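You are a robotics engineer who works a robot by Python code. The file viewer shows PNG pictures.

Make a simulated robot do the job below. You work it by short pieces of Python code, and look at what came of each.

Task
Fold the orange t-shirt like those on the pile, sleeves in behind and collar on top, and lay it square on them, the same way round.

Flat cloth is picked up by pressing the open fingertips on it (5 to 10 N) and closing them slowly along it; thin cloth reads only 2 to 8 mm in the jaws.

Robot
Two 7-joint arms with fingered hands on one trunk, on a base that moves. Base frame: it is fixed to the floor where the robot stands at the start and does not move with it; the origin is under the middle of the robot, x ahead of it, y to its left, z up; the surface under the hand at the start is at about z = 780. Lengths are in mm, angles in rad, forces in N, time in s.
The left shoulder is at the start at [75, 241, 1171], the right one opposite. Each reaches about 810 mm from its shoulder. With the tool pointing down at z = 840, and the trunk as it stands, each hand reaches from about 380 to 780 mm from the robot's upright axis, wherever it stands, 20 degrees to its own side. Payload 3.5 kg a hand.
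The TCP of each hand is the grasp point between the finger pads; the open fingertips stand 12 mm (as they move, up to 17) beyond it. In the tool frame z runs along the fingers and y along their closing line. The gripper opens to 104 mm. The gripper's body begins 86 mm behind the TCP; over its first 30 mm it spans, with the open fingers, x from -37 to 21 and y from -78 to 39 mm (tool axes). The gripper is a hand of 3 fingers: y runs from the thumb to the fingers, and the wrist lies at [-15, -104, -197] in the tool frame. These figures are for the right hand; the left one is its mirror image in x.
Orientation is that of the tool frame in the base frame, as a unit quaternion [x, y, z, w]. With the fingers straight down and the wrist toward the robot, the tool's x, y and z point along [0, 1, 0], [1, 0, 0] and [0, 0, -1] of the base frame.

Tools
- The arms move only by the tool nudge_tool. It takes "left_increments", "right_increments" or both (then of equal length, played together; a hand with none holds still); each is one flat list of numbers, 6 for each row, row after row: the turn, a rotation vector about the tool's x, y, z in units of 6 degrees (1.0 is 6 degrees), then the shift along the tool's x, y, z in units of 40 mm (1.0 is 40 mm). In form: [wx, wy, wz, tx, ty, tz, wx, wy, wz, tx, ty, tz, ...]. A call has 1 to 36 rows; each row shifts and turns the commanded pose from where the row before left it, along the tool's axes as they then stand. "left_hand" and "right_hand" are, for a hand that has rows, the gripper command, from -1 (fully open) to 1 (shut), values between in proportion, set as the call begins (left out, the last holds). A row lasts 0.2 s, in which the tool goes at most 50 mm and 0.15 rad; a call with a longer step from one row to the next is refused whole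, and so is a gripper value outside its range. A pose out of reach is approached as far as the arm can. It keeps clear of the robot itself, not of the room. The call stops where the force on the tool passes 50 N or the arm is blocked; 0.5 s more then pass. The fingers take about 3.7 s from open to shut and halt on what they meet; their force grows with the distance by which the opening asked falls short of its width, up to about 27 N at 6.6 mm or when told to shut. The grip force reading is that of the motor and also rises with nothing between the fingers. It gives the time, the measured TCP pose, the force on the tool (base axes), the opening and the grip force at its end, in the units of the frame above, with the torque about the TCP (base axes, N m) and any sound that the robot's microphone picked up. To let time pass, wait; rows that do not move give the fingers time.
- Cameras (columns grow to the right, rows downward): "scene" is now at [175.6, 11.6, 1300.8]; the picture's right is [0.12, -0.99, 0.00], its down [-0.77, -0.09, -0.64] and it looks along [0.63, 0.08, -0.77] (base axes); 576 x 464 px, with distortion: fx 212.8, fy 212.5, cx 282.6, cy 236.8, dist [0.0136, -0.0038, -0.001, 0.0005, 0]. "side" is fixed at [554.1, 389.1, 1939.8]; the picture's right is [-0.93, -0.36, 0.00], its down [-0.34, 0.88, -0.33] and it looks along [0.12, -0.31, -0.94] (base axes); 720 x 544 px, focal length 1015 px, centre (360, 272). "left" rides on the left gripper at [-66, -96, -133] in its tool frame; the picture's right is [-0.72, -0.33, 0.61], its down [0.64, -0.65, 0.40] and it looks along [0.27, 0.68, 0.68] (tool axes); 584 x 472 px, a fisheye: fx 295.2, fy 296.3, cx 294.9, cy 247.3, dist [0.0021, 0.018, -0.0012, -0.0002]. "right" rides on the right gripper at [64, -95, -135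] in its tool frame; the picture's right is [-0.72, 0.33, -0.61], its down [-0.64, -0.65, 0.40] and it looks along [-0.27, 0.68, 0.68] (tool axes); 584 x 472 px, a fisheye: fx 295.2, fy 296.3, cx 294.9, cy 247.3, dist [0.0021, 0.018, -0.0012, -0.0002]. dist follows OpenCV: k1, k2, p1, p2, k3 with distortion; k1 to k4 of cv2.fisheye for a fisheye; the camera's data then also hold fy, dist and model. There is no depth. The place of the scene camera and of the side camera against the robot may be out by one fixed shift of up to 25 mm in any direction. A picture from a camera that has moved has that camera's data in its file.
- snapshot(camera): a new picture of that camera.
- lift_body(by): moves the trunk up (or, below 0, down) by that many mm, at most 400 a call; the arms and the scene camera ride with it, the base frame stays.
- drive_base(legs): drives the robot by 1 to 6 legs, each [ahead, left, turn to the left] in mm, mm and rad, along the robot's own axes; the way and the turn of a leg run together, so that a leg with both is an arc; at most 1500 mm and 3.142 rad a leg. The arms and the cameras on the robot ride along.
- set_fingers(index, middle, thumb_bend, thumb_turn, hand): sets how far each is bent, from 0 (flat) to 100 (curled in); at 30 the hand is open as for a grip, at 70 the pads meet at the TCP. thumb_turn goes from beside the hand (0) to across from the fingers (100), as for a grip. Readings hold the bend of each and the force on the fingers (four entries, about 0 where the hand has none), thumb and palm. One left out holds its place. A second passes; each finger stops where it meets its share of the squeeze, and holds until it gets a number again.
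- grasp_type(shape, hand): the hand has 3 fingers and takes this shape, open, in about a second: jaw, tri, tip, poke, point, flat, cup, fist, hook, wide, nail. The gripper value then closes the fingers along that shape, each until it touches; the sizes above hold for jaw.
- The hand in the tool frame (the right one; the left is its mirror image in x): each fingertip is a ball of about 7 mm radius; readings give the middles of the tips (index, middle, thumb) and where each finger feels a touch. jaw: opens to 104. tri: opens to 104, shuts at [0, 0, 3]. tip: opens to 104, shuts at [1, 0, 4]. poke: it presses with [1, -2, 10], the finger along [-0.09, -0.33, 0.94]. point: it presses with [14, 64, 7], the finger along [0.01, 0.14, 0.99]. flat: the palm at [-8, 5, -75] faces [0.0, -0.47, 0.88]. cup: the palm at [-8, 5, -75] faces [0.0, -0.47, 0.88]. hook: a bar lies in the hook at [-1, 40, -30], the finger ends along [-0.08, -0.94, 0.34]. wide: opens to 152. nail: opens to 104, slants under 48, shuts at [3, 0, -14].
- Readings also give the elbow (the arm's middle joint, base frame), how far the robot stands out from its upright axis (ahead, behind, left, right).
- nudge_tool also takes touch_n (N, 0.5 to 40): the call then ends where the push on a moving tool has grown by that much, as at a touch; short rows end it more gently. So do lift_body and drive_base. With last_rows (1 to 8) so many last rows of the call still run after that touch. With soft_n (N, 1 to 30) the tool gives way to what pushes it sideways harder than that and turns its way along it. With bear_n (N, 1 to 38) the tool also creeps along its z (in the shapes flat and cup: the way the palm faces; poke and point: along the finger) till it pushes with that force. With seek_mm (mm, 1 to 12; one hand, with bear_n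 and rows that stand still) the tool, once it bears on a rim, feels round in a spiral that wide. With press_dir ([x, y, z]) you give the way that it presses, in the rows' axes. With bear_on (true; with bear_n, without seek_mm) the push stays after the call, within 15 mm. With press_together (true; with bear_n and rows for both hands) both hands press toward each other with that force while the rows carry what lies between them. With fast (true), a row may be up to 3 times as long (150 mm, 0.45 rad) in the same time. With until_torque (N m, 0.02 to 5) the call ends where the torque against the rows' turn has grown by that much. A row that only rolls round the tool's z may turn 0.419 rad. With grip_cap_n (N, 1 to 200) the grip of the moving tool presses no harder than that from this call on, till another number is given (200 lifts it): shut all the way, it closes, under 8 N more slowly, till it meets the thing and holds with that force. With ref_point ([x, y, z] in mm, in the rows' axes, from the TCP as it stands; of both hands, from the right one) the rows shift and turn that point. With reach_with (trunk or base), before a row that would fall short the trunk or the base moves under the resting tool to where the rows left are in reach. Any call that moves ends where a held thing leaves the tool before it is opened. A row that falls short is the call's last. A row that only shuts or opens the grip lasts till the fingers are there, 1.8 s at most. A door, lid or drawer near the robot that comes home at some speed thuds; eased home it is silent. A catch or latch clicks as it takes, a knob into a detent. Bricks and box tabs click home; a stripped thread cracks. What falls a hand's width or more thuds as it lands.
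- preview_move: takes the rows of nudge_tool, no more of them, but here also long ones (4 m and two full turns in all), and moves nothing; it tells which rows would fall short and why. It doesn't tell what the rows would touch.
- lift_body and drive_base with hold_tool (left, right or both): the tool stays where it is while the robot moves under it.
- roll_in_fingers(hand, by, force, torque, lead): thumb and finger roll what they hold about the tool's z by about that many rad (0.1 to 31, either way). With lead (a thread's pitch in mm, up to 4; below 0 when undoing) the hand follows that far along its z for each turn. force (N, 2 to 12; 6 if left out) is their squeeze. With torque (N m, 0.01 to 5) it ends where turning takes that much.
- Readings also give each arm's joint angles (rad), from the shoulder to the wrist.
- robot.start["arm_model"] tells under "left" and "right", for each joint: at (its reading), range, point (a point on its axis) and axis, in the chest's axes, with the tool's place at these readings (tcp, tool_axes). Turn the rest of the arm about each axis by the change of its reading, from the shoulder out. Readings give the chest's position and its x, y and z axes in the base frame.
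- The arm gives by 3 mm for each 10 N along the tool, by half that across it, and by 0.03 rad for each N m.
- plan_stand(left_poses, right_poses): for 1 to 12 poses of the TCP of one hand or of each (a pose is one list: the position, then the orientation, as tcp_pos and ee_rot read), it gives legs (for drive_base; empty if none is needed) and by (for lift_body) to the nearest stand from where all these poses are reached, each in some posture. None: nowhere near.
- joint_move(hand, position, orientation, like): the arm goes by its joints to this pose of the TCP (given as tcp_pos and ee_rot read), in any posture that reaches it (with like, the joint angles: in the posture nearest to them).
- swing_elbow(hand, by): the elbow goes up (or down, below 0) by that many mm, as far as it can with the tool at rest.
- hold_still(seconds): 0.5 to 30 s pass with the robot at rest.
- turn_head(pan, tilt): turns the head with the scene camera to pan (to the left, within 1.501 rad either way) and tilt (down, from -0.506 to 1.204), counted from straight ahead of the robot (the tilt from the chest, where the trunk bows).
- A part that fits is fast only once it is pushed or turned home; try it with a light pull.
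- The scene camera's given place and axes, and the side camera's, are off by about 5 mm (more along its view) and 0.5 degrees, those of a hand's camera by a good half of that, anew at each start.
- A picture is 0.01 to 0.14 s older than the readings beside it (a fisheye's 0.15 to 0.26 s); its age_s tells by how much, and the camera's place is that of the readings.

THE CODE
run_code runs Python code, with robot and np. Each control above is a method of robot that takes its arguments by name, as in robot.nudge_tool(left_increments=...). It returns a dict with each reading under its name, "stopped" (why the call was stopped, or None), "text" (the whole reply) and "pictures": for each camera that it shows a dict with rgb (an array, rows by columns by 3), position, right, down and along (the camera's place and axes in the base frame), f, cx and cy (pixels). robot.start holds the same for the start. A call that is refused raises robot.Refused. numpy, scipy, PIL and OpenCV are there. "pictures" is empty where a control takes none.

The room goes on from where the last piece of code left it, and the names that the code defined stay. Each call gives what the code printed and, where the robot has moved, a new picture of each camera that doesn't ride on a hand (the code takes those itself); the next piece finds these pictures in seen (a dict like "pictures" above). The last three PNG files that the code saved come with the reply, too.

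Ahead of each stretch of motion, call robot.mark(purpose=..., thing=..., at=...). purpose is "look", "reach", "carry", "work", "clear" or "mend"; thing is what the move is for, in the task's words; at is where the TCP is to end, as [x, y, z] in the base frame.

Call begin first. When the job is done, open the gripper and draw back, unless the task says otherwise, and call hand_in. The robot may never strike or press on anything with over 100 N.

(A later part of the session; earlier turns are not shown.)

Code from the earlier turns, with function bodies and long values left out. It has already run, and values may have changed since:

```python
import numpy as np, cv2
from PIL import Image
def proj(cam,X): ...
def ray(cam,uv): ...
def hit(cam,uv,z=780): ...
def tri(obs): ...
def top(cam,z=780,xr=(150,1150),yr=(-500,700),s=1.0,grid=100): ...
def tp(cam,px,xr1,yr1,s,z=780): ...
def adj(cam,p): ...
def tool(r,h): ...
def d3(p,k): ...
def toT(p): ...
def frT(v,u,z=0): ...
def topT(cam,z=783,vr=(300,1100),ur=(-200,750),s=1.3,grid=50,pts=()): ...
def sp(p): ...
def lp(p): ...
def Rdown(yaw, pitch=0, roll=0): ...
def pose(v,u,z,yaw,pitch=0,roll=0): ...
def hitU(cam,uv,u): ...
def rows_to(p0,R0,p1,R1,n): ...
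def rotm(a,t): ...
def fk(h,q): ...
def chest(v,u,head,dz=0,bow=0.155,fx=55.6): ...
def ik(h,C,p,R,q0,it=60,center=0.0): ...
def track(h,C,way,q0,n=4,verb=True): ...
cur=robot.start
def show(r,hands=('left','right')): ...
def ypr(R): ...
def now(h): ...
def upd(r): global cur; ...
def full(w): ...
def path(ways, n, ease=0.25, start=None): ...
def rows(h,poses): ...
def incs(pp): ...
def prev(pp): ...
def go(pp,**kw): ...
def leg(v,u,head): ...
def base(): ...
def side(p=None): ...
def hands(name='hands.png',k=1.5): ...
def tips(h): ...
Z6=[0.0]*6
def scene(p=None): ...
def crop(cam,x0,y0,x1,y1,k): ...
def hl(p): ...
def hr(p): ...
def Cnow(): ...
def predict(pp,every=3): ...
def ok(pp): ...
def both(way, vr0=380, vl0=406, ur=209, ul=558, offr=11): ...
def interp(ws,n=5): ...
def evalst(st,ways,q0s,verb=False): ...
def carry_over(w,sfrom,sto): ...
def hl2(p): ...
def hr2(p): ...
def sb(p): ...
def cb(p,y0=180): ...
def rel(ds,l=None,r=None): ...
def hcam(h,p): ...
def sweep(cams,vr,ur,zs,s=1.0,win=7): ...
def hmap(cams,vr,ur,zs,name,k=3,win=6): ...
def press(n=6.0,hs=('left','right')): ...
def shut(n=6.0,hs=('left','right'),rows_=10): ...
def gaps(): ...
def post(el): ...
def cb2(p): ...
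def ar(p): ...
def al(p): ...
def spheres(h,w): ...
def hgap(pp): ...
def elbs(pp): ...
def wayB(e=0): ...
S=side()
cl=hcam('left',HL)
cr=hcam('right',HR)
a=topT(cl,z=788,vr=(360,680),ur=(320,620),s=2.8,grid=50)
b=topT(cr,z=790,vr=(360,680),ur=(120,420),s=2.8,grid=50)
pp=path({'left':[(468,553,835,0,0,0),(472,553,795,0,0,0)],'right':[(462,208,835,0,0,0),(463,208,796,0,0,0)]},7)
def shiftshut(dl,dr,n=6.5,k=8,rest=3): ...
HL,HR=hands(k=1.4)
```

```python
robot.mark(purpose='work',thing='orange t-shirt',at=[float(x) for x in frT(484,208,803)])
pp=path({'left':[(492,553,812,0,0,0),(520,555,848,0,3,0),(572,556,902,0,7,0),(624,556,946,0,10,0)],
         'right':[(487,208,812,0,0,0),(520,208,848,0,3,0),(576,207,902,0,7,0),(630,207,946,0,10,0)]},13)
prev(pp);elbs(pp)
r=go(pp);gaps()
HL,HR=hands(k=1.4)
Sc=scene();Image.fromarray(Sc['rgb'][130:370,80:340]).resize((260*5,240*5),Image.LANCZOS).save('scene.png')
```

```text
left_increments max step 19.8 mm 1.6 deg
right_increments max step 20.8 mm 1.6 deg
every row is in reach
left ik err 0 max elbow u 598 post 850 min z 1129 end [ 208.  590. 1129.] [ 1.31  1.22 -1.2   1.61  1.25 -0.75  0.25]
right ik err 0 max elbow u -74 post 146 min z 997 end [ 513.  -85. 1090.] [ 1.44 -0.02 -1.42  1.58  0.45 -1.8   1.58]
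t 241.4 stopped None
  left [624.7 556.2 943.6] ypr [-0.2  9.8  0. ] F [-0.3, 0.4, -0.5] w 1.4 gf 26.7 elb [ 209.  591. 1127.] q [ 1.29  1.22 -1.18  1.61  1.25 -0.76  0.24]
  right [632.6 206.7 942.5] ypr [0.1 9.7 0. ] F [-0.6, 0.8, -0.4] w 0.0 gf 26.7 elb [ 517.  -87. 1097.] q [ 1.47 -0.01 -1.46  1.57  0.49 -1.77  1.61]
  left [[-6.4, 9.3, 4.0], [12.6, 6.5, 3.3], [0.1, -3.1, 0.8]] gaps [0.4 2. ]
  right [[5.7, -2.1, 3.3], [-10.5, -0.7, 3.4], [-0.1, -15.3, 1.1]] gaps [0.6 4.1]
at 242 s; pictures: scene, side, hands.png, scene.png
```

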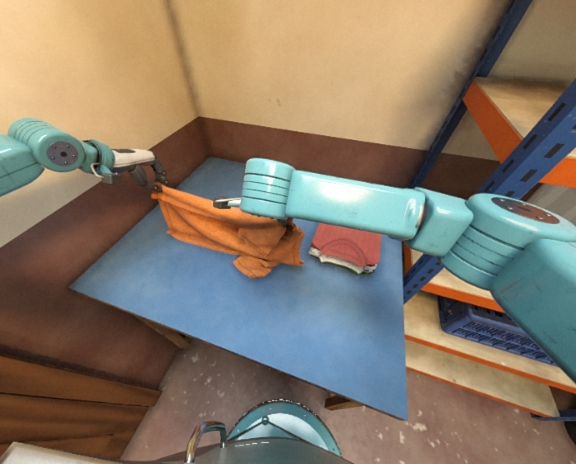

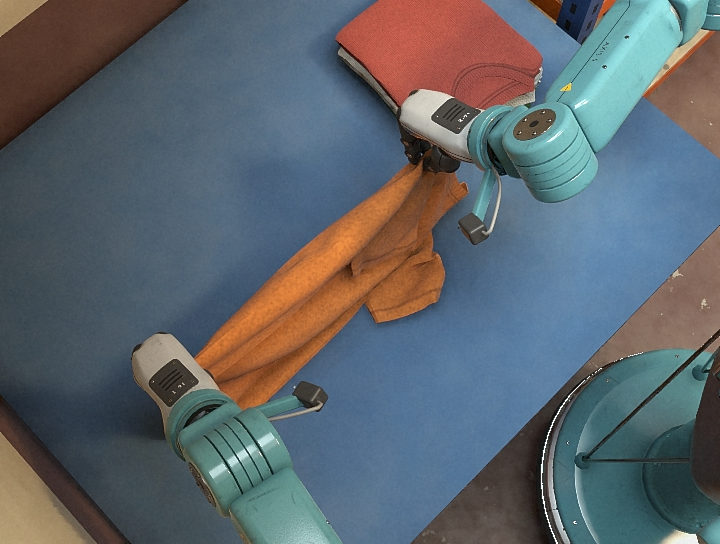

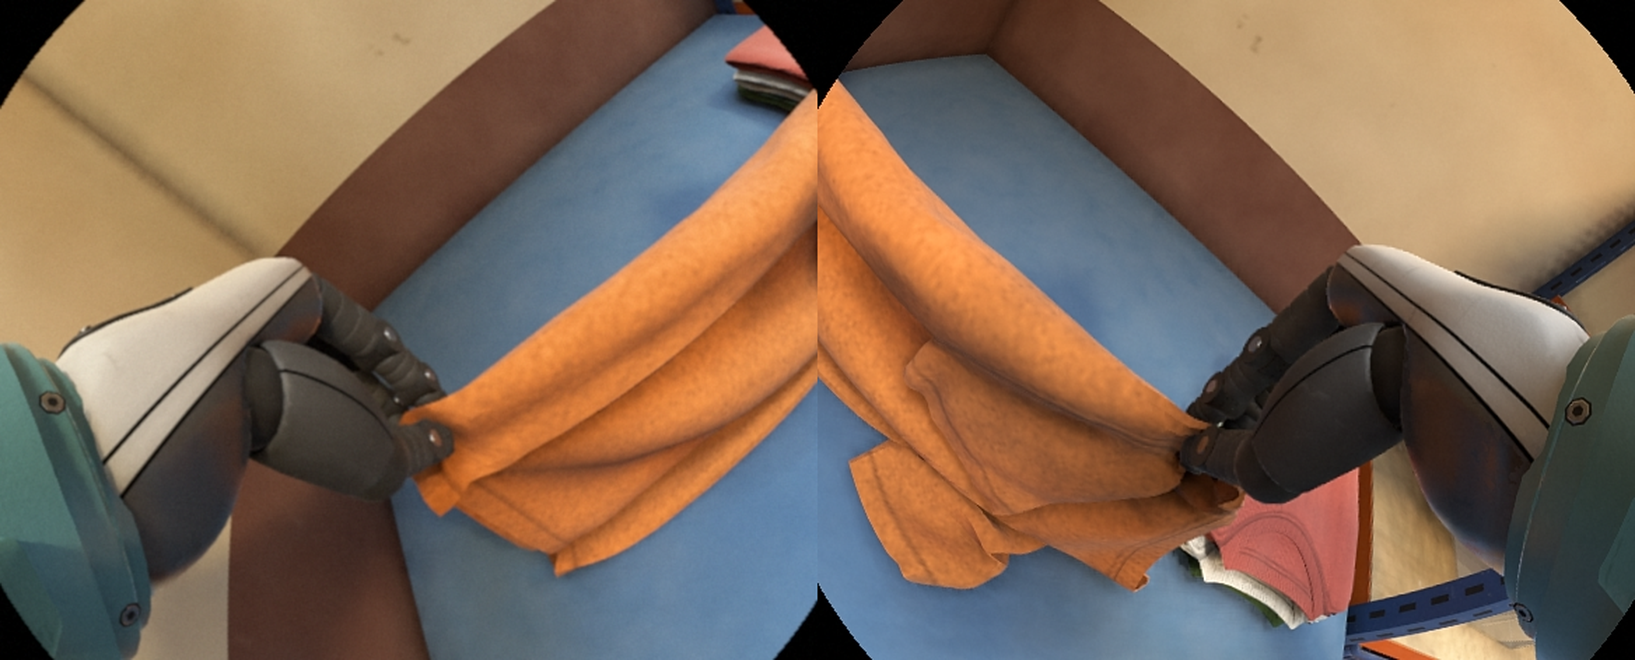

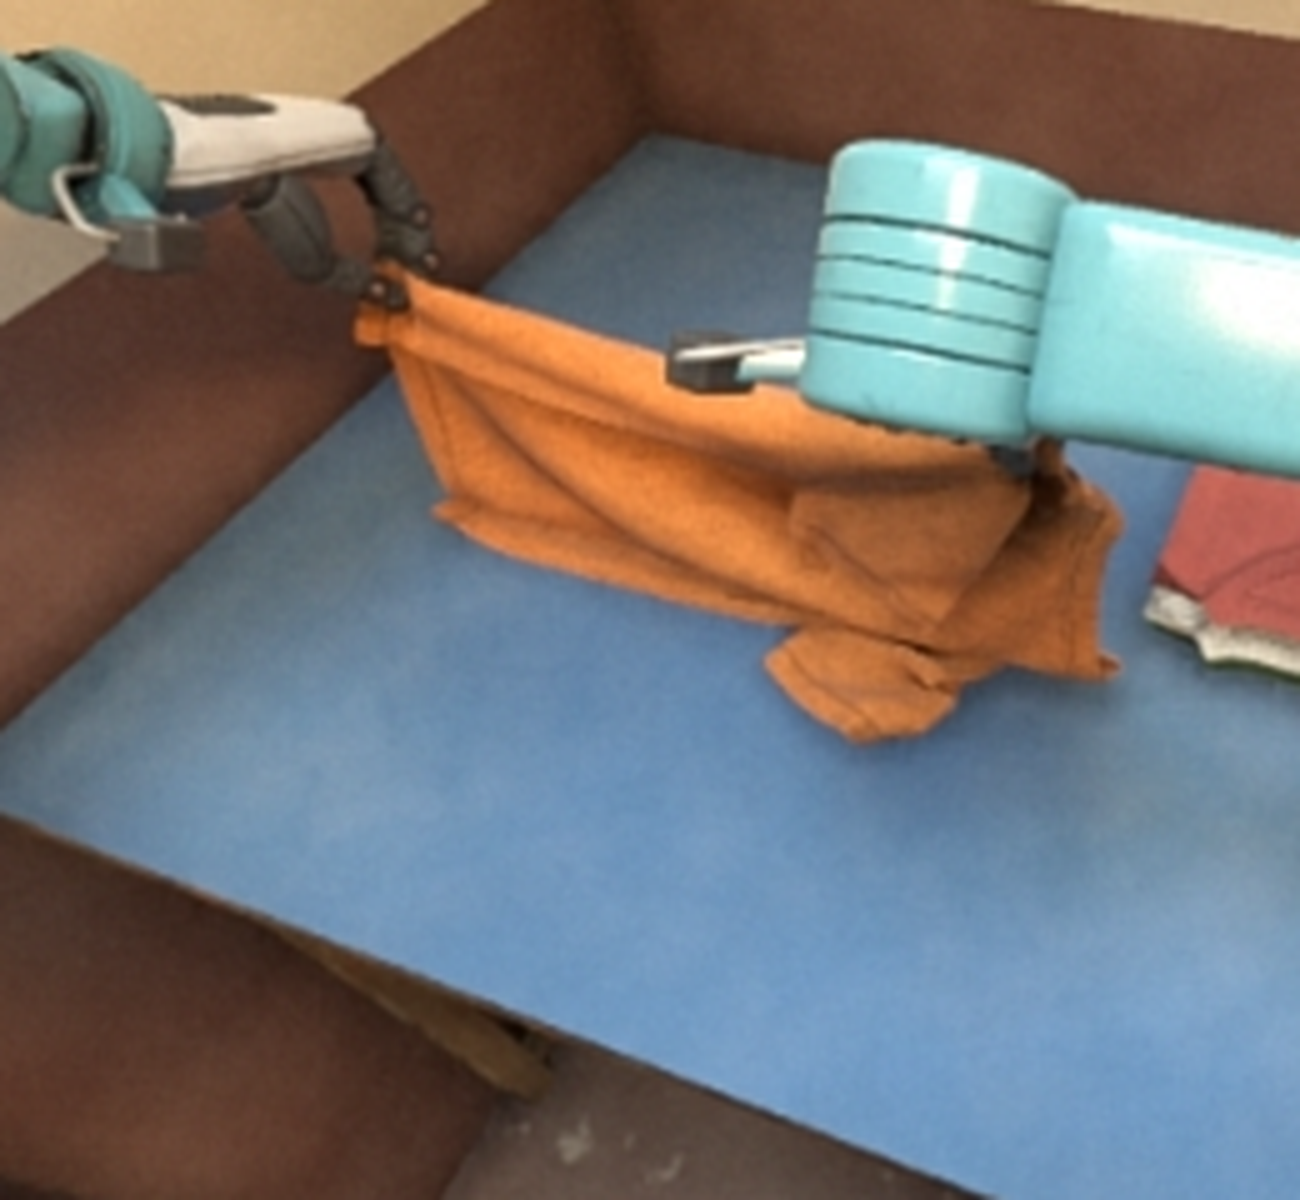

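```python
S=side();cl=hcam('left',HL);cr=hcam('right',HR)
def px_h(x,y,right=False): return ((x/1.4-(584 if right else 0)),y/1.4)
def px_s(x,y): return (80+x/5,130+y/5)
for name,obs in {'far hem corner':[(cl,px_h(558,575)),(Sc,px_s(433,515))],'near hem corner':[(cl,px_h(443,516)),(Sc,px_s(360,342))],
  'far cuff low':[(cr,px_h(850,462,1)),(Sc,px_s(766,660)),(S,(366,303))],'far cuff tip':[(cr,px_h(905,578,1)),(Sc,px_s(855,741)),(S,(377,323))],
  'near cuff tip':[(cr,px_h(1000,513,1)),(Sc,px_s(935,632))],'near cuff low':[(cr,px_h(906,372,1)),(Sc,px_s(789,515))],'far collar tip':[(cr,px_h(1137,590,1)),(Sc,px_s(1118,670)),(S,(468,189))]}.items():
    try: print(name,tri(obs))
    except Exception as e: print(name,e)
Image.fromarray(topT(S,z=790,vr=(430,760),ur=(110,640),s=2.4)).save('top.png')
```

```text
far hem corner (array([776.10068497, 280.85300268, 791.92611409]), [np.float64(0.5419362953108234), np.float64(0.5419362953110188)])
near hem corner (array([785.06321971, 269.44990988, 920.86426628]), [np.float64(2.077435898987763), np.float64(2.077435898987737)])
far cuff low (array([651.2144114 ,  67.48752625, 796.68631351]), [np.float64(8.970580843457281), np.float64(7.644330475878286), np.float64(15.845468104120005)])
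far cuff tip (array([625.75416048,  36.37275795, 710.72966585]), [np.float64(32.90302267982765), np.float64(10.409673220442647), np.float64(29.075212959276907)])
near cuff tip (array([638.50996789, -22.57188774, 812.22309977]), [np.float64(3.568848598849485), np.float64(3.568848598849586)])
near cuff low (array([664.8855691 ,  45.12676253, 891.44690131]), [np.float64(2.8113160436779308), np.float64(2.811316043677958)])
far collar tip (array([ 600.87027281, -116.98833251,  811.87249768]), [np.float64(4.689297032223664), np.float64(6.100875676918054), np.float64(2.613869555179902)])
at 246 s; pictures: top.png
```

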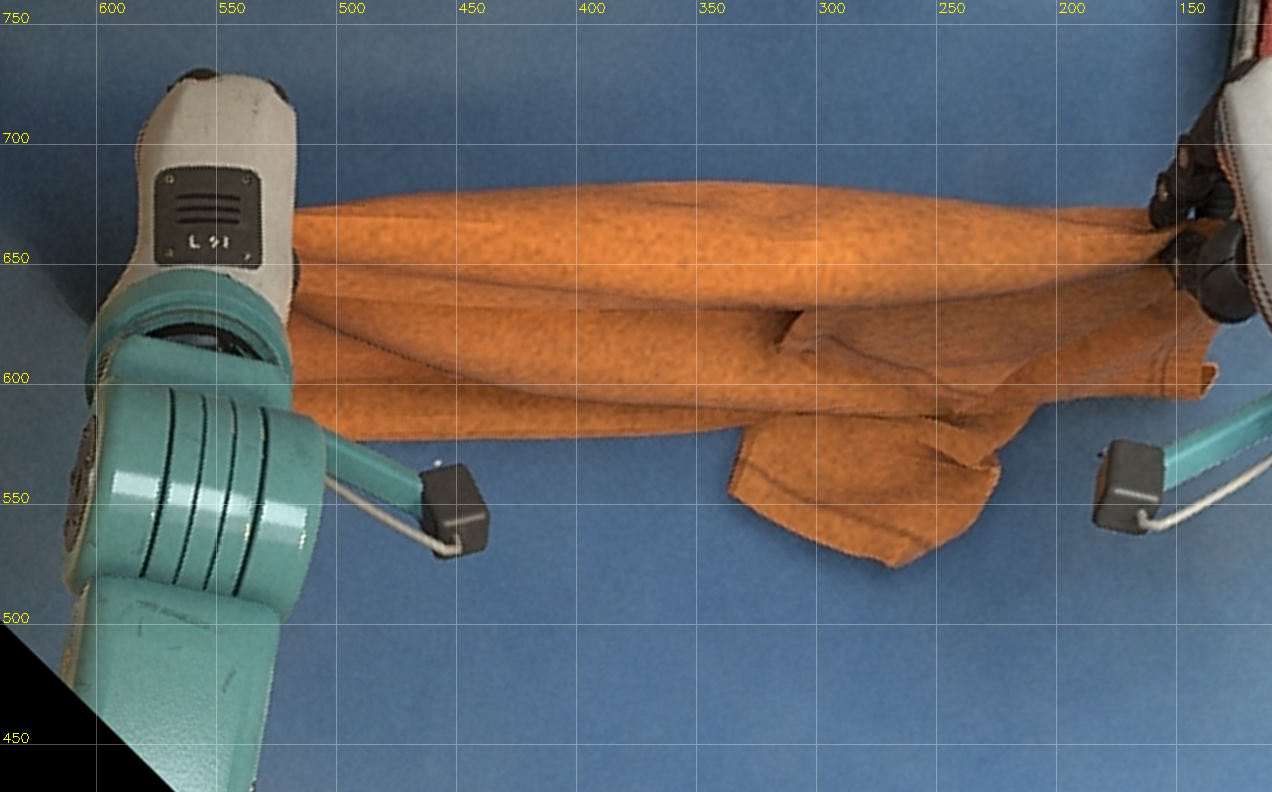

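```python
pp=path({'left':[(582,556,905,0,16,0),(540,555,858,0,23,0),(512,555,824,0,26,0),(484,554,805,0,26,0)],
         'right':[(586,207,905,0,13,0),(540,207,858,0,17,0),(510,207,825,0,20,0),(480,207,804,0,20,0)]},14,ease=0.2)
prev(pp);elbs(pp)
```

```text
left_increments max step 17.3 mm 2.0 deg
right_increments max step 17.3 mm 1.4 deg
every row is in reach
left ik err 0 max elbow u 599 post 854 min z 1118 end [  98.  594. 1125.] [-0.09  1.48 -0.53  1.86 -1.15 -0.31  2.48]
right ik err 0 max elbow u -33 post 143 min z 1015 end [ 463.  -33. 1027.] [ 1.24 -0.23 -1.99  1.67  0.27 -1.98  2.16]
at 249 s; pictures: scene, side
```

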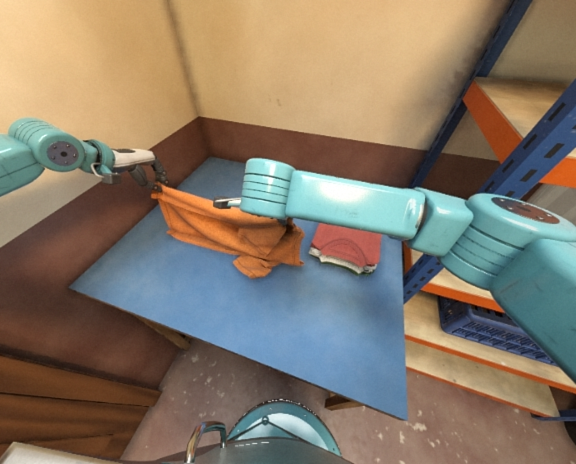

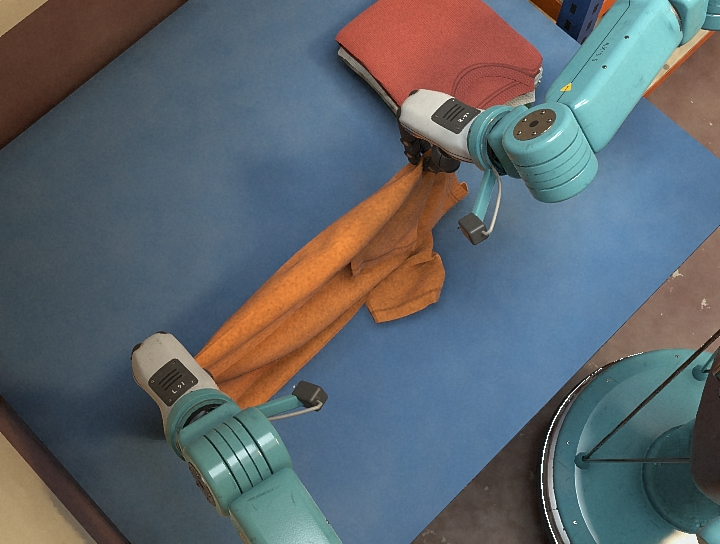

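```python
for pl,rl in [(26,0),(20,0),(22,6),(16,0)]:
    pp=path({'left':[(582,556,905,0,pl*.6,rl*.3),(540,555,858,0,pl*.88,rl*.7),(512,555,824,0,pl,rl),(484,554,805,0,pl,rl)],
         'right':[(586,207,905,0,13,0),(540,207,858,0,17,0),(510,207,825,0,20,0),(480,207,804,0,20,0)]},14,ease=0.2)
    q=np.array(cur['left_joint angles']);print(pl,rl)
    for i,a in enumerate(pp['left']):
        q,e,er,pts=ik('left',Cnow(),frT(*a[:3]),Rdown(*a[3:]),q)
        if i%2: print('  ',a.round(0),q.round(2),toT(pts[3]).round(0))
```

```text
26 0
   [612. 556. 933.  -0.  11.   0.] [ 1.24  1.27 -1.19  1.67  1.21 -0.68  0.29] [ 192.  594. 1128.]
   [587. 556. 910.  -0.  15.   0.] [ 1.14  1.37 -1.21  1.77  1.09 -0.51  0.41] [ 163.  598. 1131.]
   [565. 556. 887.   0.  19.   0.] [ 1.01  1.44 -1.22  1.83  0.82 -0.33  0.66] [ 141.  599. 1135.]
   [543. 555. 862.   0.  22.   0.] [ 0.72  1.48 -1.07  1.86  0.19 -0.21  1.25] [ 124.  598. 1133.]
   [522. 555. 835.   0.  25.   0.] [ 0.25  1.46 -0.72  1.86 -0.61 -0.21  1.98] [ 111.  595. 1122.]
   [498. 555. 813.   0.  26.   0.] [-0.01  1.46 -0.56  1.85 -1.01 -0.26  2.34] [ 101.  594. 1120.]
   [484. 554. 805.   0.  26.   0.] [-0.08  1.48 -0.54  1.86 -1.15 -0.31  2.48] [  98.  594. 1125.]
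20 0
   [612. 556. 933.  -0.  10.   0.] [ 1.26  1.26 -1.19  1.66  1.23 -0.71  0.28] [ 196.  593. 1128.]
   [587. 556. 910.  -0.  12.   0.] [ 1.17  1.34 -1.21  1.75  1.15 -0.59  0.35] [ 171.  597. 1130.]
   [565. 556. 887.   0.  14.   0.] [ 1.08  1.41 -1.24  1.81  1.01 -0.44  0.49] [ 149.  599. 1134.]
   [543. 555. 862.   0.  17.   0.] [ 0.93  1.46 -1.23  1.85  0.67 -0.29  0.8 ] [ 132.  599. 1136.]
   [522. 555. 835.   0.  20.   0.] [ 0.66  1.48 -1.09  1.86  0.07 -0.21  1.35] [ 121.  598. 1132.]
   [498. 555. 813.   0.  20.   0.] [ 0.38  1.5  -0.9   1.87 -0.46 -0.21  1.85] [ 111.  597. 1132.]
   [484. 554. 805.   0.  20.   0.] [ 0.27  1.52 -0.85  1.88 -0.69 -0.23  2.08] [ 107.  597. 1136.]
22 6
   [612. 556. 933.  -0.  11.   0.] [ 1.25  1.26 -1.19  1.67  1.2  -0.7   0.29] [ 195.  593. 1128.]
   [587. 556. 910.  -0.  13.   2.] [ 1.16  1.35 -1.21  1.77  1.07 -0.58  0.42] [ 169.  597. 1130.]
   [565. 556. 887.   0.  16.   3.] [ 1.05  1.42 -1.23  1.85  0.82 -0.45  0.64] [ 147.  599. 1133.]
   [543. 555. 862.   0.  19.   4.] [ 0.87  1.46 -1.19  1.9   0.36 -0.35  1.05] [ 130.  599. 1134.]
   [522. 555. 835.   0.  22.   6.] [ 0.66  1.48 -1.12  1.92 -0.19 -0.35  1.54] [ 121.  598. 1130.]
   [498. 555. 813.   0.  22.   6.] [ 0.52  1.5  -1.09  1.93 -0.52 -0.38  1.85] [ 113.  597. 1132.]
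   [484. 554. 805.   0.  22.   6.] [ 0.48  1.52 -1.1   1.94 -0.65 -0.4   1.97] [ 110.  597. 1135.]
16 0
   [612. 556. 933.  -0.  10.   0.] [ 1.26  1.26 -1.19  1.66  1.23 -0.72  0.27] [ 197.  593. 1128.]
   [587. 556. 910.  -0.  10.   0.] [ 1.19  1.33 -1.21  1.73  1.19 -0.64  0.32] [ 176.  596. 1130.]
   [565. 556. 887.   0.  11.   0.] [ 1.11  1.39 -1.24  1.79  1.1  -0.52  0.41] [ 156.  598. 1132.]
   [543. 555. 862.   0.  14.   0.] [ 1.    1.45 -1.27  1.84  0.88 -0.36  0.61] [ 138.  599. 1135.]
   [522. 555. 835.   0.  16.   0.] [ 0.85  1.48 -1.24  1.86  0.5  -0.25  0.95] [ 126.  598. 1135.]
   [498. 555. 813.   0.  16.   0.] [ 0.64  1.5  -1.14  1.87  0.06 -0.21  1.37] [ 117.  598. 1136.]
   [484. 554. 805.   0.  16.   0.] [ 0.54  1.52 -1.08  1.89 -0.19 -0.2   1.61] [ 111.  598. 1139.]
at 249 s; pictures: none, as the robot has not moved
```

```python
pp=path({'left':[(582,556,905,0,14,1),(545,555,862,0,20,3),(520,555,832,0,23,4)],
         'right':[(586,207,905,0,13,0),(545,207,862,0,17,0),(518,207,833,0,19,0)]},11,ease=0.2)
prev(pp)
r=go(pp);gaps()
HL,HR=hands(k=1.4)
Sc=scene();Image.fromarray(Sc['rgb'][170:370,80:340]).resize((260*5,200*5),Image.LANCZOS).save('scene.png')
```

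```text
left_increments max step 16.5 mm 1.9 deg
right_increments max step 16.9 mm 1.2 deg
every row is in reach
t 255.2 stopped None
  left [519.9 554.6 831.5] ypr [ 0.1 22.9  3.9] F [1.0, 0.7, -0.1] w 1.0 gf 27.3 elb [ 117.  597. 1128.] q [ 0.52  1.48 -0.99  1.9  -0.34 -0.3   1.7 ]
  right [518.1 207.1 833.2] ypr [-0.2 19.1 -0. ] F [0.0, 1.1, 0.6] w 0.0 gf 26.8 elb [451. -70. 984.] q [ 1.05 -0.1  -1.66  1.69 -0.05 -1.97  1.76]
  left [[-6.4, 9.3, 4.0], [12.6, 6.5, 3.3], [0.1, -3.1, 0.8]] gaps [0.4 2. ]
  right [[5.7, -2.1, 3.3], [-10.5, -0.7, 3.4], [-0.1, -15.3, 1.1]] gaps [0.6 4.1]
at 256 s; pictures: scene, side, hands.png, scene.png
```

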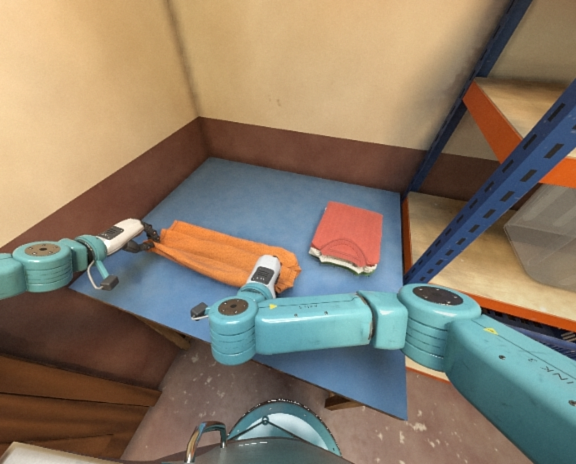

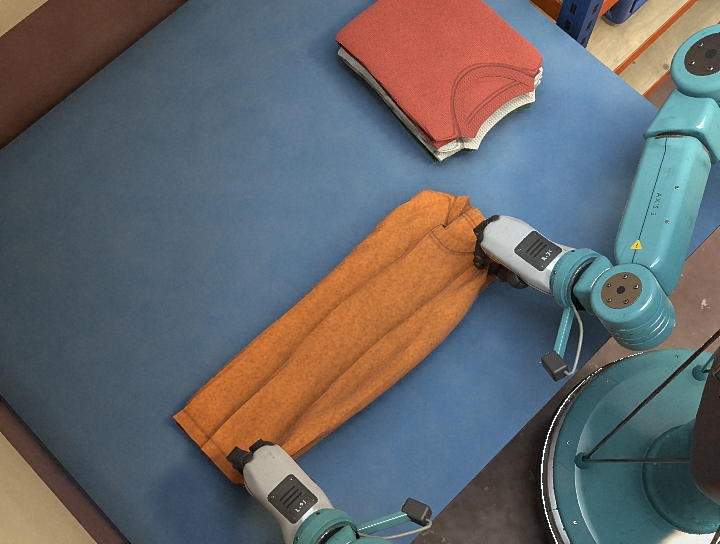

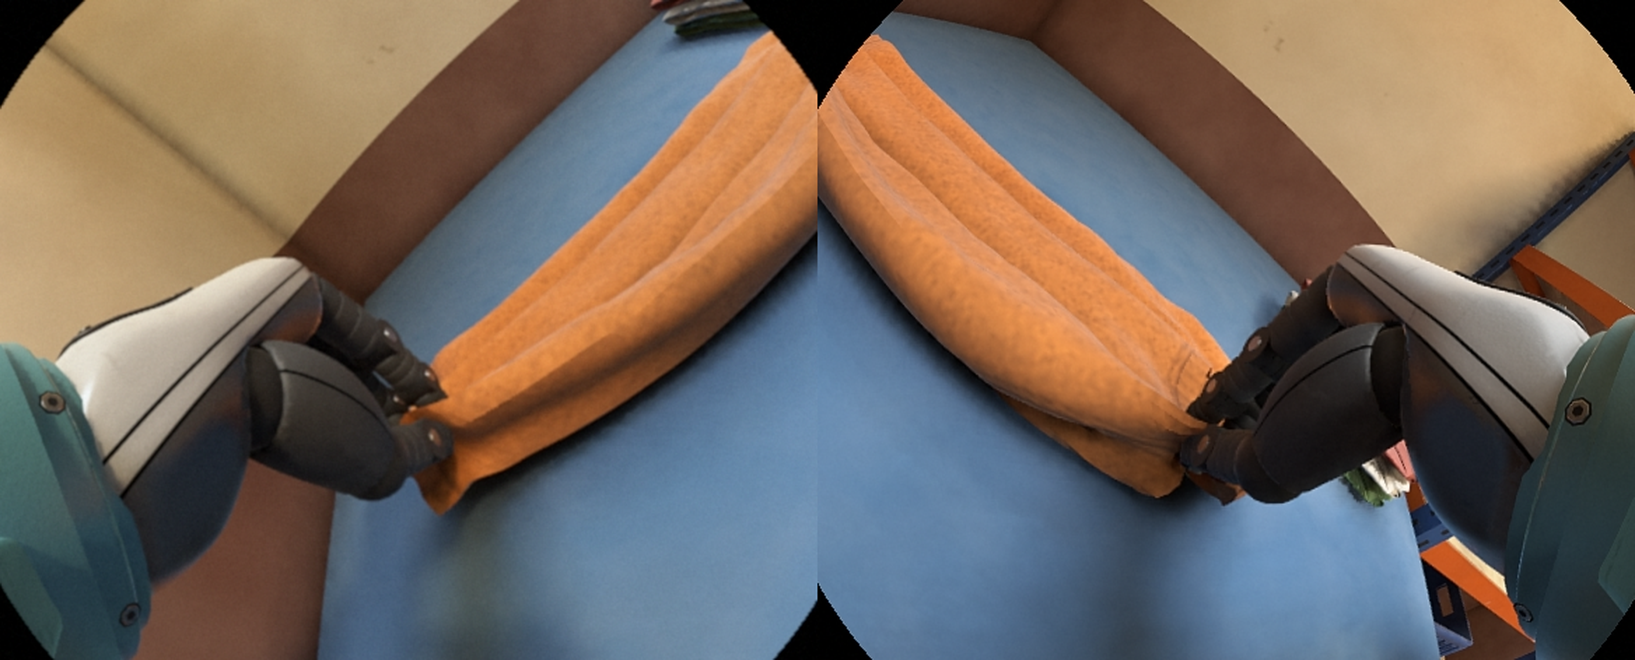

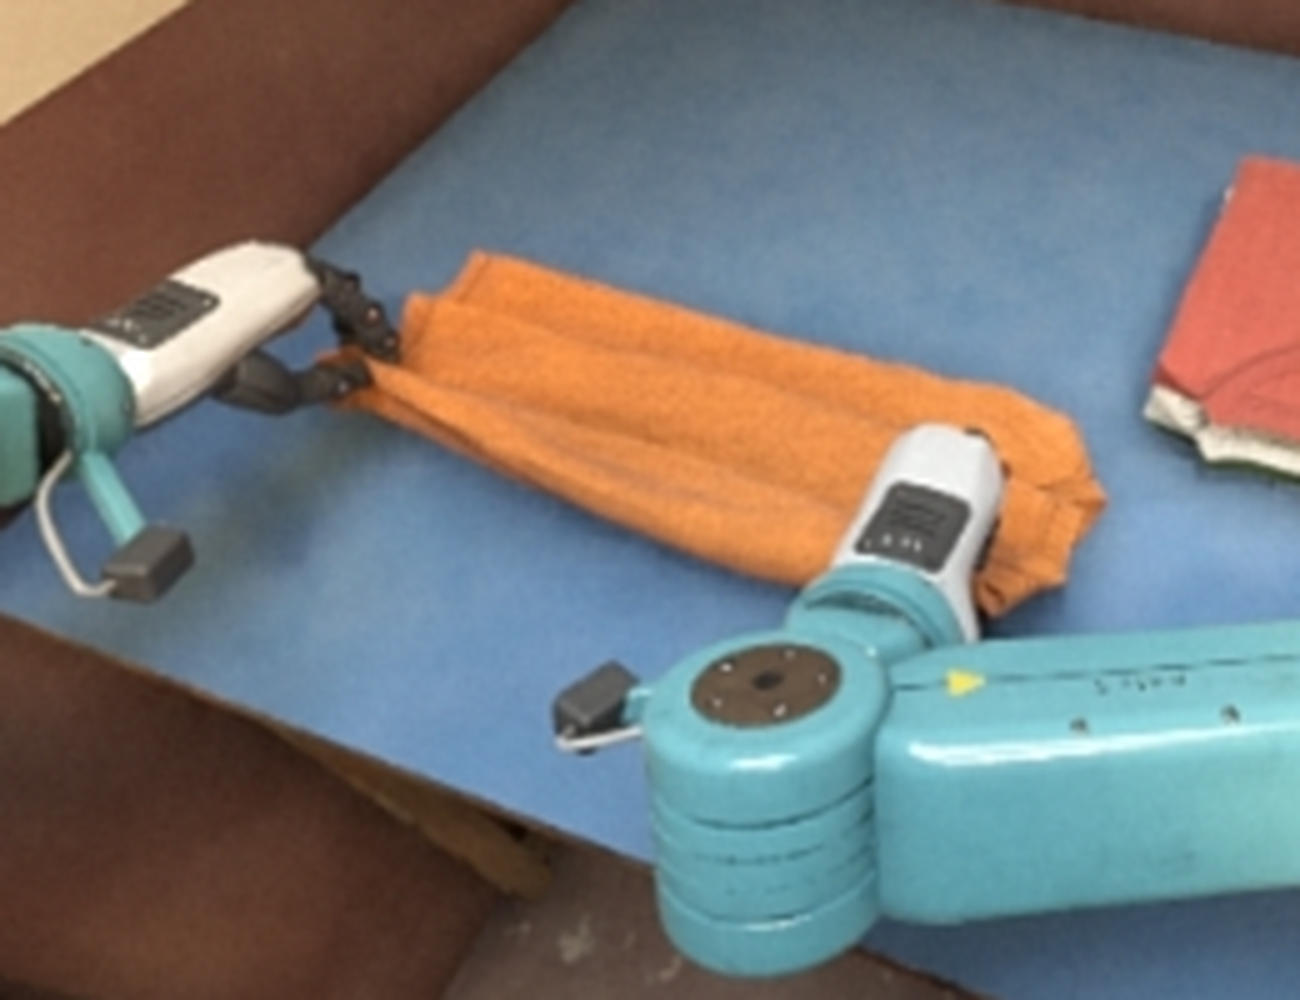

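```python
cl=hcam('left',HL);cr=hcam('right',HR);S=side()
print(toT(cl['position']).round(0),toT(cr['position']).round(0))
for p in [(443,514),(470,483),(520,462),(600,415),(700,340),(800,240)]:
    print(p,[toT(hit(cl,px_h(*p),z)).round(0).tolist() for z in (784,792,800)])
Image.fromarray(topT(S,z=800,vr=(430,700),ur=(110,640),s=2.4)).save('top.png')
Image.fromarray(HL['rgb'][150:400,270:584]).resize((314*4,250*4),Image.LANCZOS).save('l.png')
```

```text
[384. 480. 915.] [382. 271. 928.]
(443, 514) [[521.0, 590.0, 784.0], [513.0, 583.0, 792.0], [504.0, 576.0, 800.0]]
(470, 483) [[528.0, 570.0, 784.0], [520.0, 564.0, 792.0], [511.0, 559.0, 800.0]]
(520, 462) [[519.0, 539.0, 784.0], [510.0, 536.0, 792.0], [502.0, 532.0, 800.0]]
(600, 415) [[510.0, 496.0, 784.0], [502.0, 495.0, 792.0], [495.0, 495.0, 800.0]]
(700, 340) [[503.0, 444.0, 784.0], [496.0, 446.0, 792.0], [488.0, 449.0, 800.0]]
(800, 240) [[500.0, 380.0, 784.0], [492.0, 386.0, 792.0], [485.0, 392.0, 800.0]]
at 256 s; pictures: top.png, l.png
```

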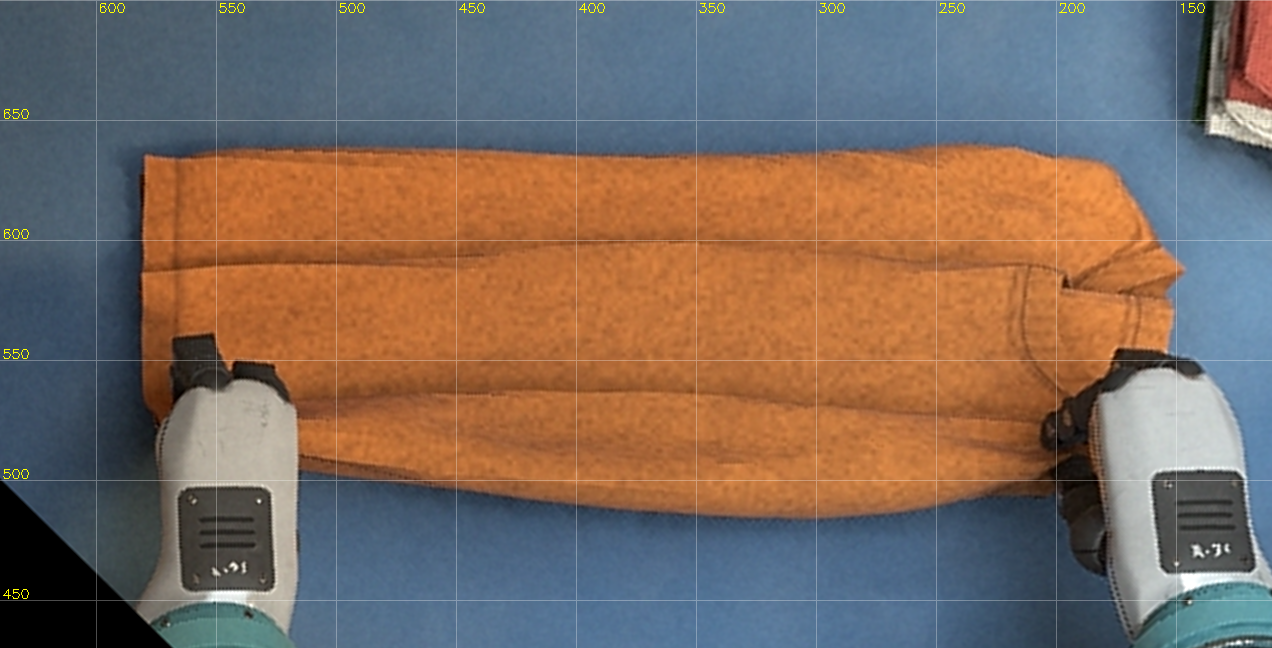

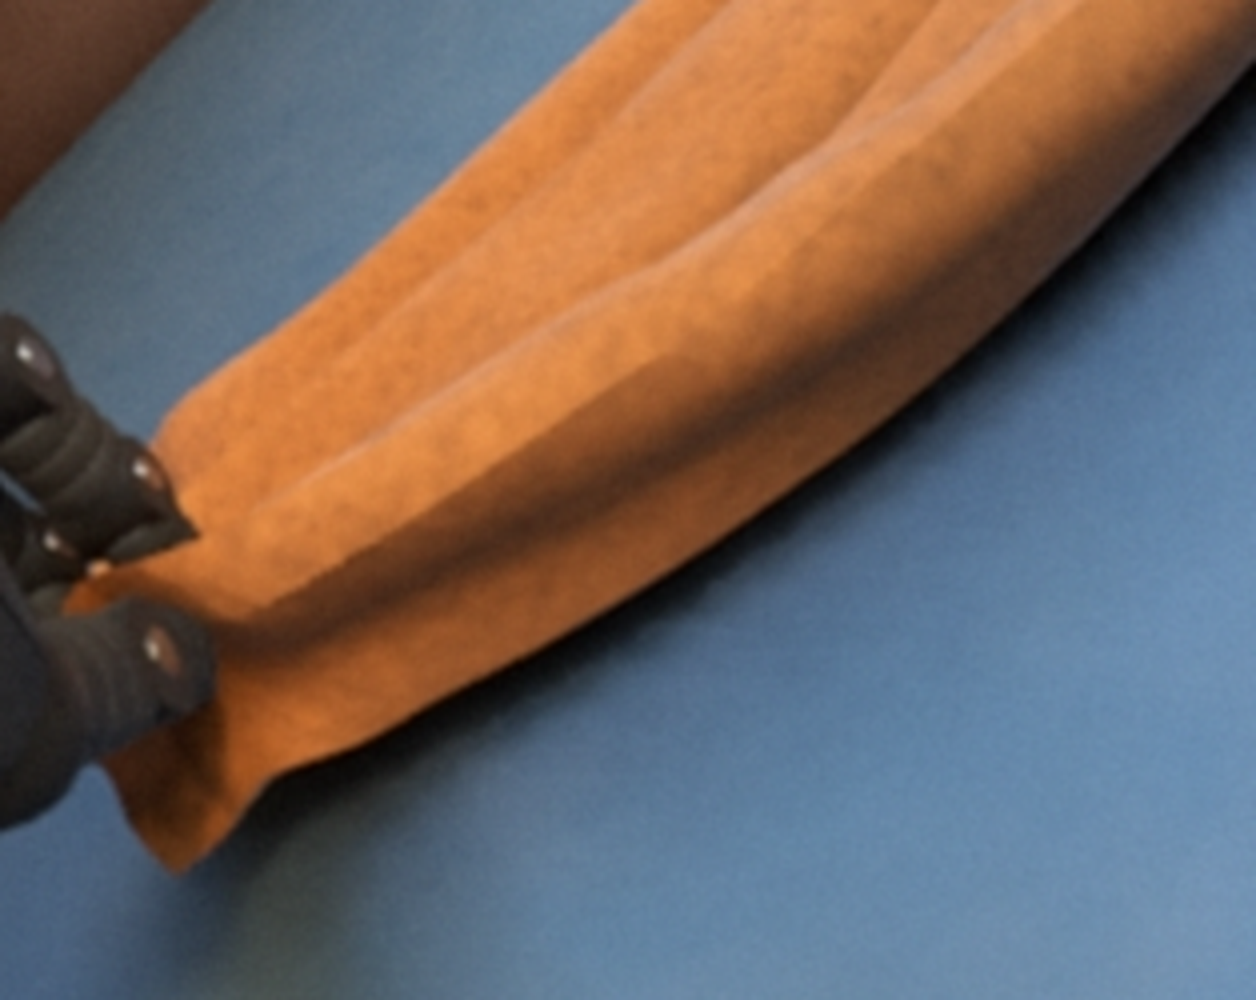

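```python
pp=path({'left':[(519,555,825,0,34,4),(511,555,811,0,36,4),(495,555,806,0,32,4),(476,555,805,0,27,4)],
         'right':[(514,207,826,0,20,0),(505,207,815,0,20,0),(490,207,808,0,20,0),(473,207,805,0,18,0)]},11,ease=0.2)
prev(pp);elbs(pp)
```

```text
left_increments max step 10.9 mm 2.9 deg
right_increments max step 10.6 mm 1.0 deg
every row is in reach
left ik err 0 max elbow u 597 post 906 min z 1101 end [ 103.  596. 1136.] [ 0.2   1.52 -0.9   1.91 -1.06 -0.45  2.37]
right ik err 0 max elbow u -67 post 211 min z 938 end [401. -73. 938.] [ 0.82 -0.13 -1.62  1.69 -0.29 -1.98  1.66]
at 256 s; pictures: scene, side
```

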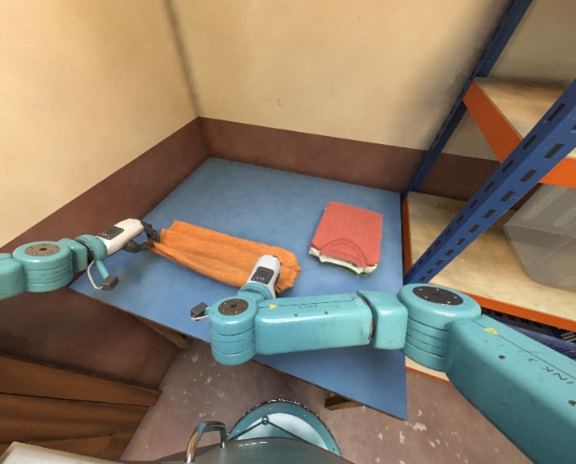

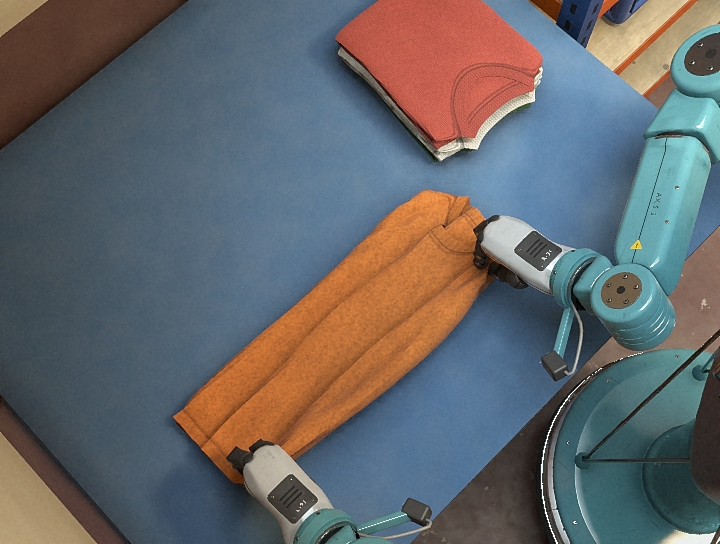

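```python
r=go(pp);gaps()
HL,HR=hands(k=1.4);S=side()
Image.fromarray(topT(S,z=800,vr=(410,700),ur=(110,640),s=2.4)).save('top.png')
```

```text
t 259.1 stopped None
  left [476.5 555.3 804.1] ypr [-0.1 27.1  4. ] F [1.5, 0.3, -0.3] w 1.0 gf 27.0 elb [ 104.  596. 1134.] q [ 0.2   1.52 -0.9   1.91 -1.07 -0.45  2.38]
  right [472.9 207.1 804.8] ypr [-0.  18.  -0.2] F [-0.9, 1.5, 0.6] w 0.0 gf 26.9 elb [383. -76. 925.] q [ 0.74 -0.13 -1.55  1.68 -0.4  -1.95  1.57]
  left [[-6.4, 9.3, 4.0], [12.6, 6.5, 3.3], [0.1, -3.1, 0.8]] gaps [0.4 2. ]
  right [[5.7, -2.1, 3.3], [-10.5, -0.7, 3.4], [-0.1, -15.3, 1.1]] gaps [0.6 4.1]
at 259 s; pictures: scene, side, hands.png, top.png
```

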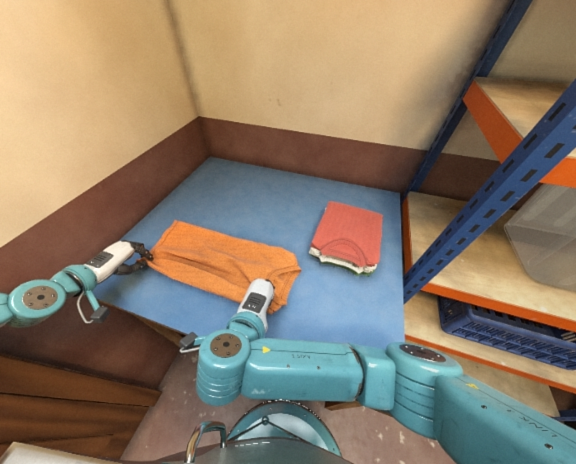

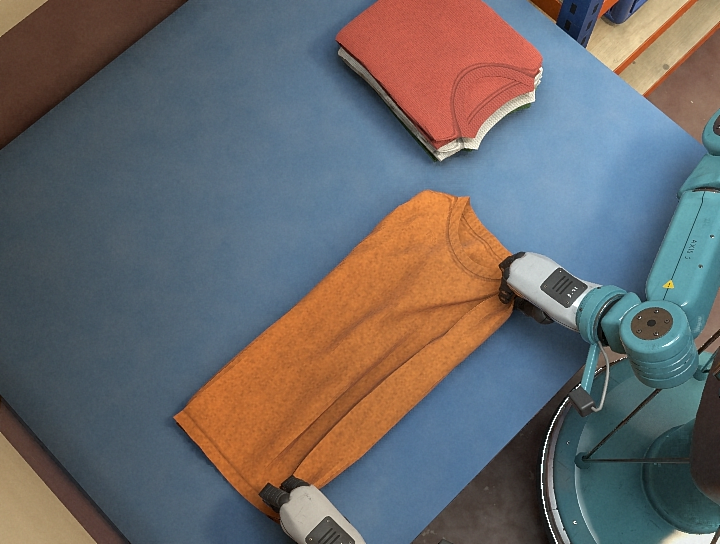

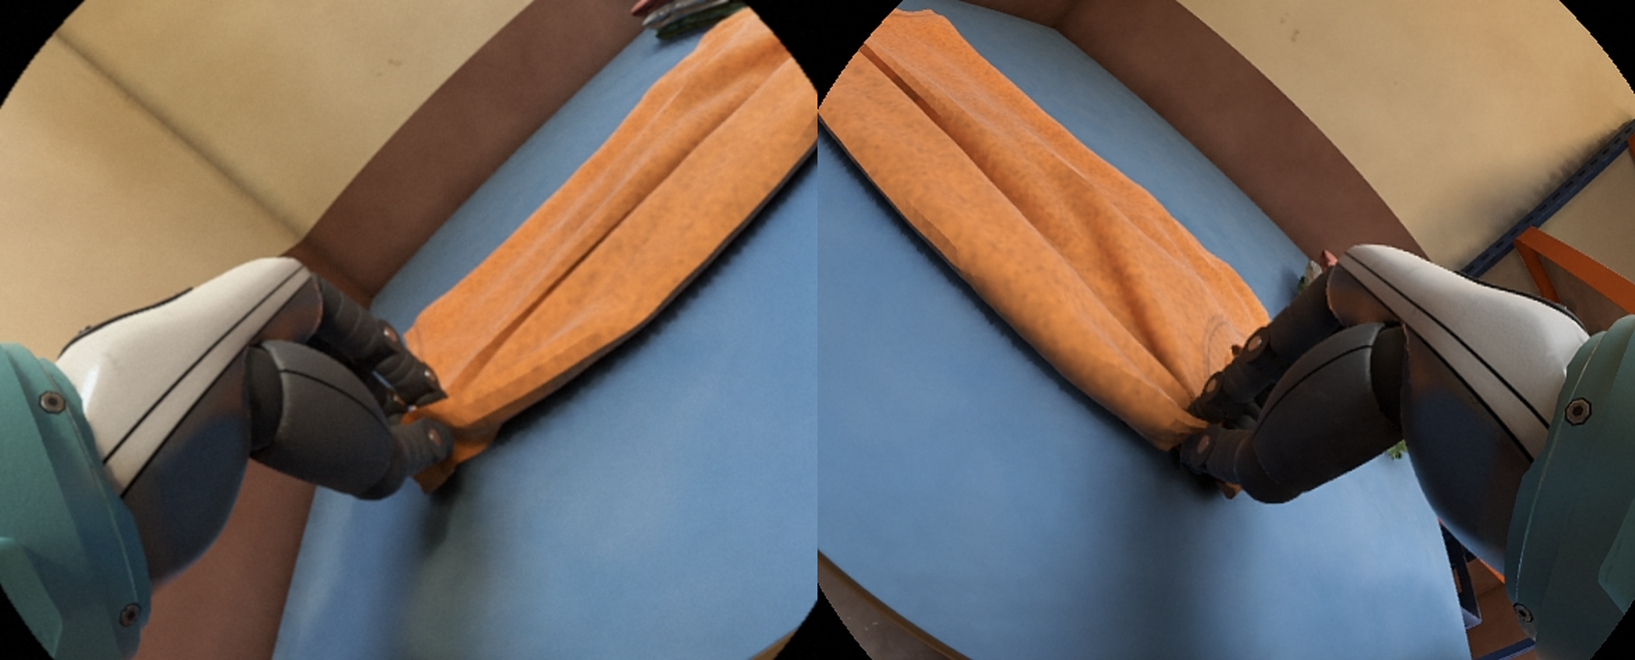

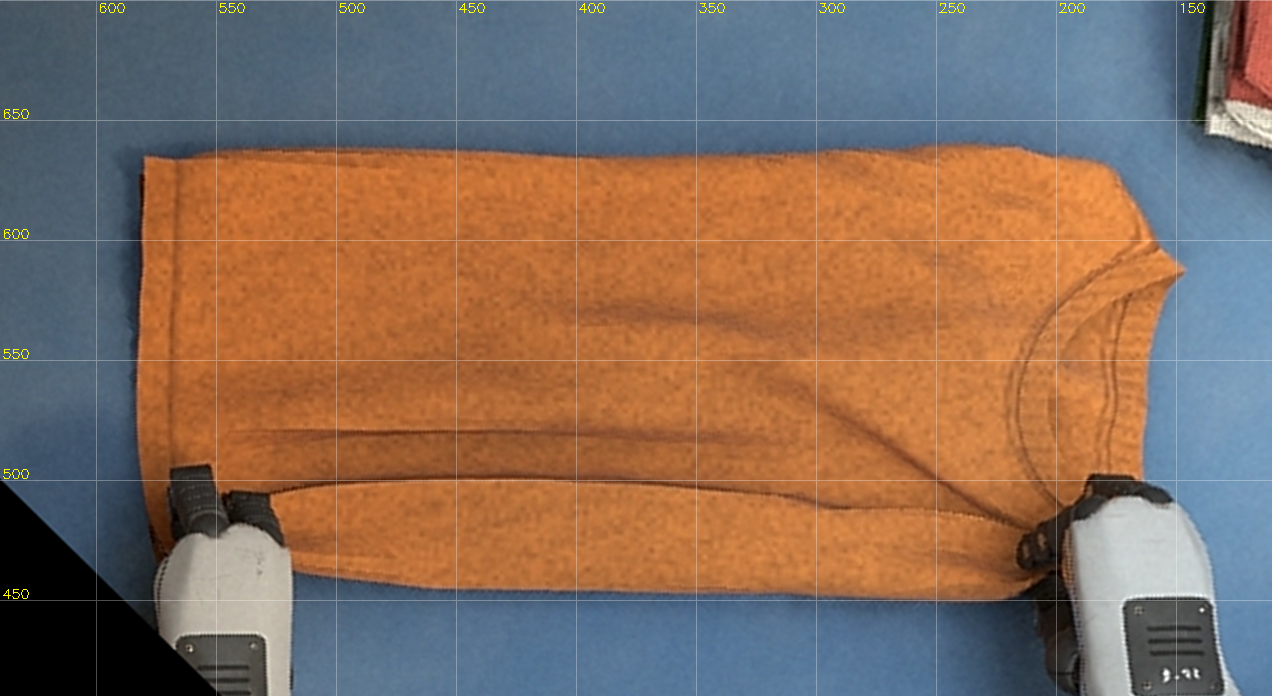

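```python
robot.mark(purpose='clear',thing='orange t-shirt',at=[float(x) for x in frT(465,207,880)])
r=upd(robot.nudge_tool(left_increments=Z6*4,right_increments=Z6*4,left_hand=0.3,right_hand=0.25));show(r)
pp=path({'left':[(461,555,822,0,24,4),(452,553,850,0,14,2),(455,550,890,5,2,0)],
         'right':[(462,207,824,0,12,0),(458,204,852,2,5,0),(470,195,895,12,0,0)]},8)
prev(pp);elbs(pp)
if ok(pp):
    r=go(pp,left_hand=0.05,right_hand=0.05)
    HL,HR=hands(k=1.4);S=side()
    Image.fromarray(topT(S,z=798,vr=(410,700),ur=(110,640),s=2.4)).save('top.png')
```

```text
t 260.9 stopped None
  left [476.2 555.2 804.9] ypr [-0.1 27.1  4. ] F [0.6, 0.9, 1.5] w 35.7 gf 0.0 elb [ 104.  596. 1135.] q [ 0.2   1.52 -0.9   1.91 -1.06 -0.45  2.38]
  right [472.9 206.5 804.9] ypr [-0.  18.  -0.2] F [-0.5, 1.5, 0.0] w 38.8 gf 0.1 elb [383. -76. 925.] q [ 0.74 -0.13 -1.55  1.68 -0.4  -1.95  1.57]
left_increments max step 14.7 mm 4.9 deg
right_increments max step 14.9 mm 4.0 deg
right hand would fall short: row 5, 6 (row 5: the arm would meet the robot's body; short by 8.0 mm and 0.035 rad; another posture of the arm reaches the last pose; with reach_with the robot looks for a place from which the rows are in reach)
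left ik err 0 max elbow u 598 post 849 min z 1145 end [ 174.  567. 1306.] [-0.23  2.15 -0.39  2.11  0.04 -0.2   1.98]
right ik err 0 max elbow u -43 post 274 min z 904 end [311. -43. 908.] [ 0.46 -0.31 -0.98  1.98 -0.49 -1.98  0.72]
at 261 s; pictures: scene, side
```

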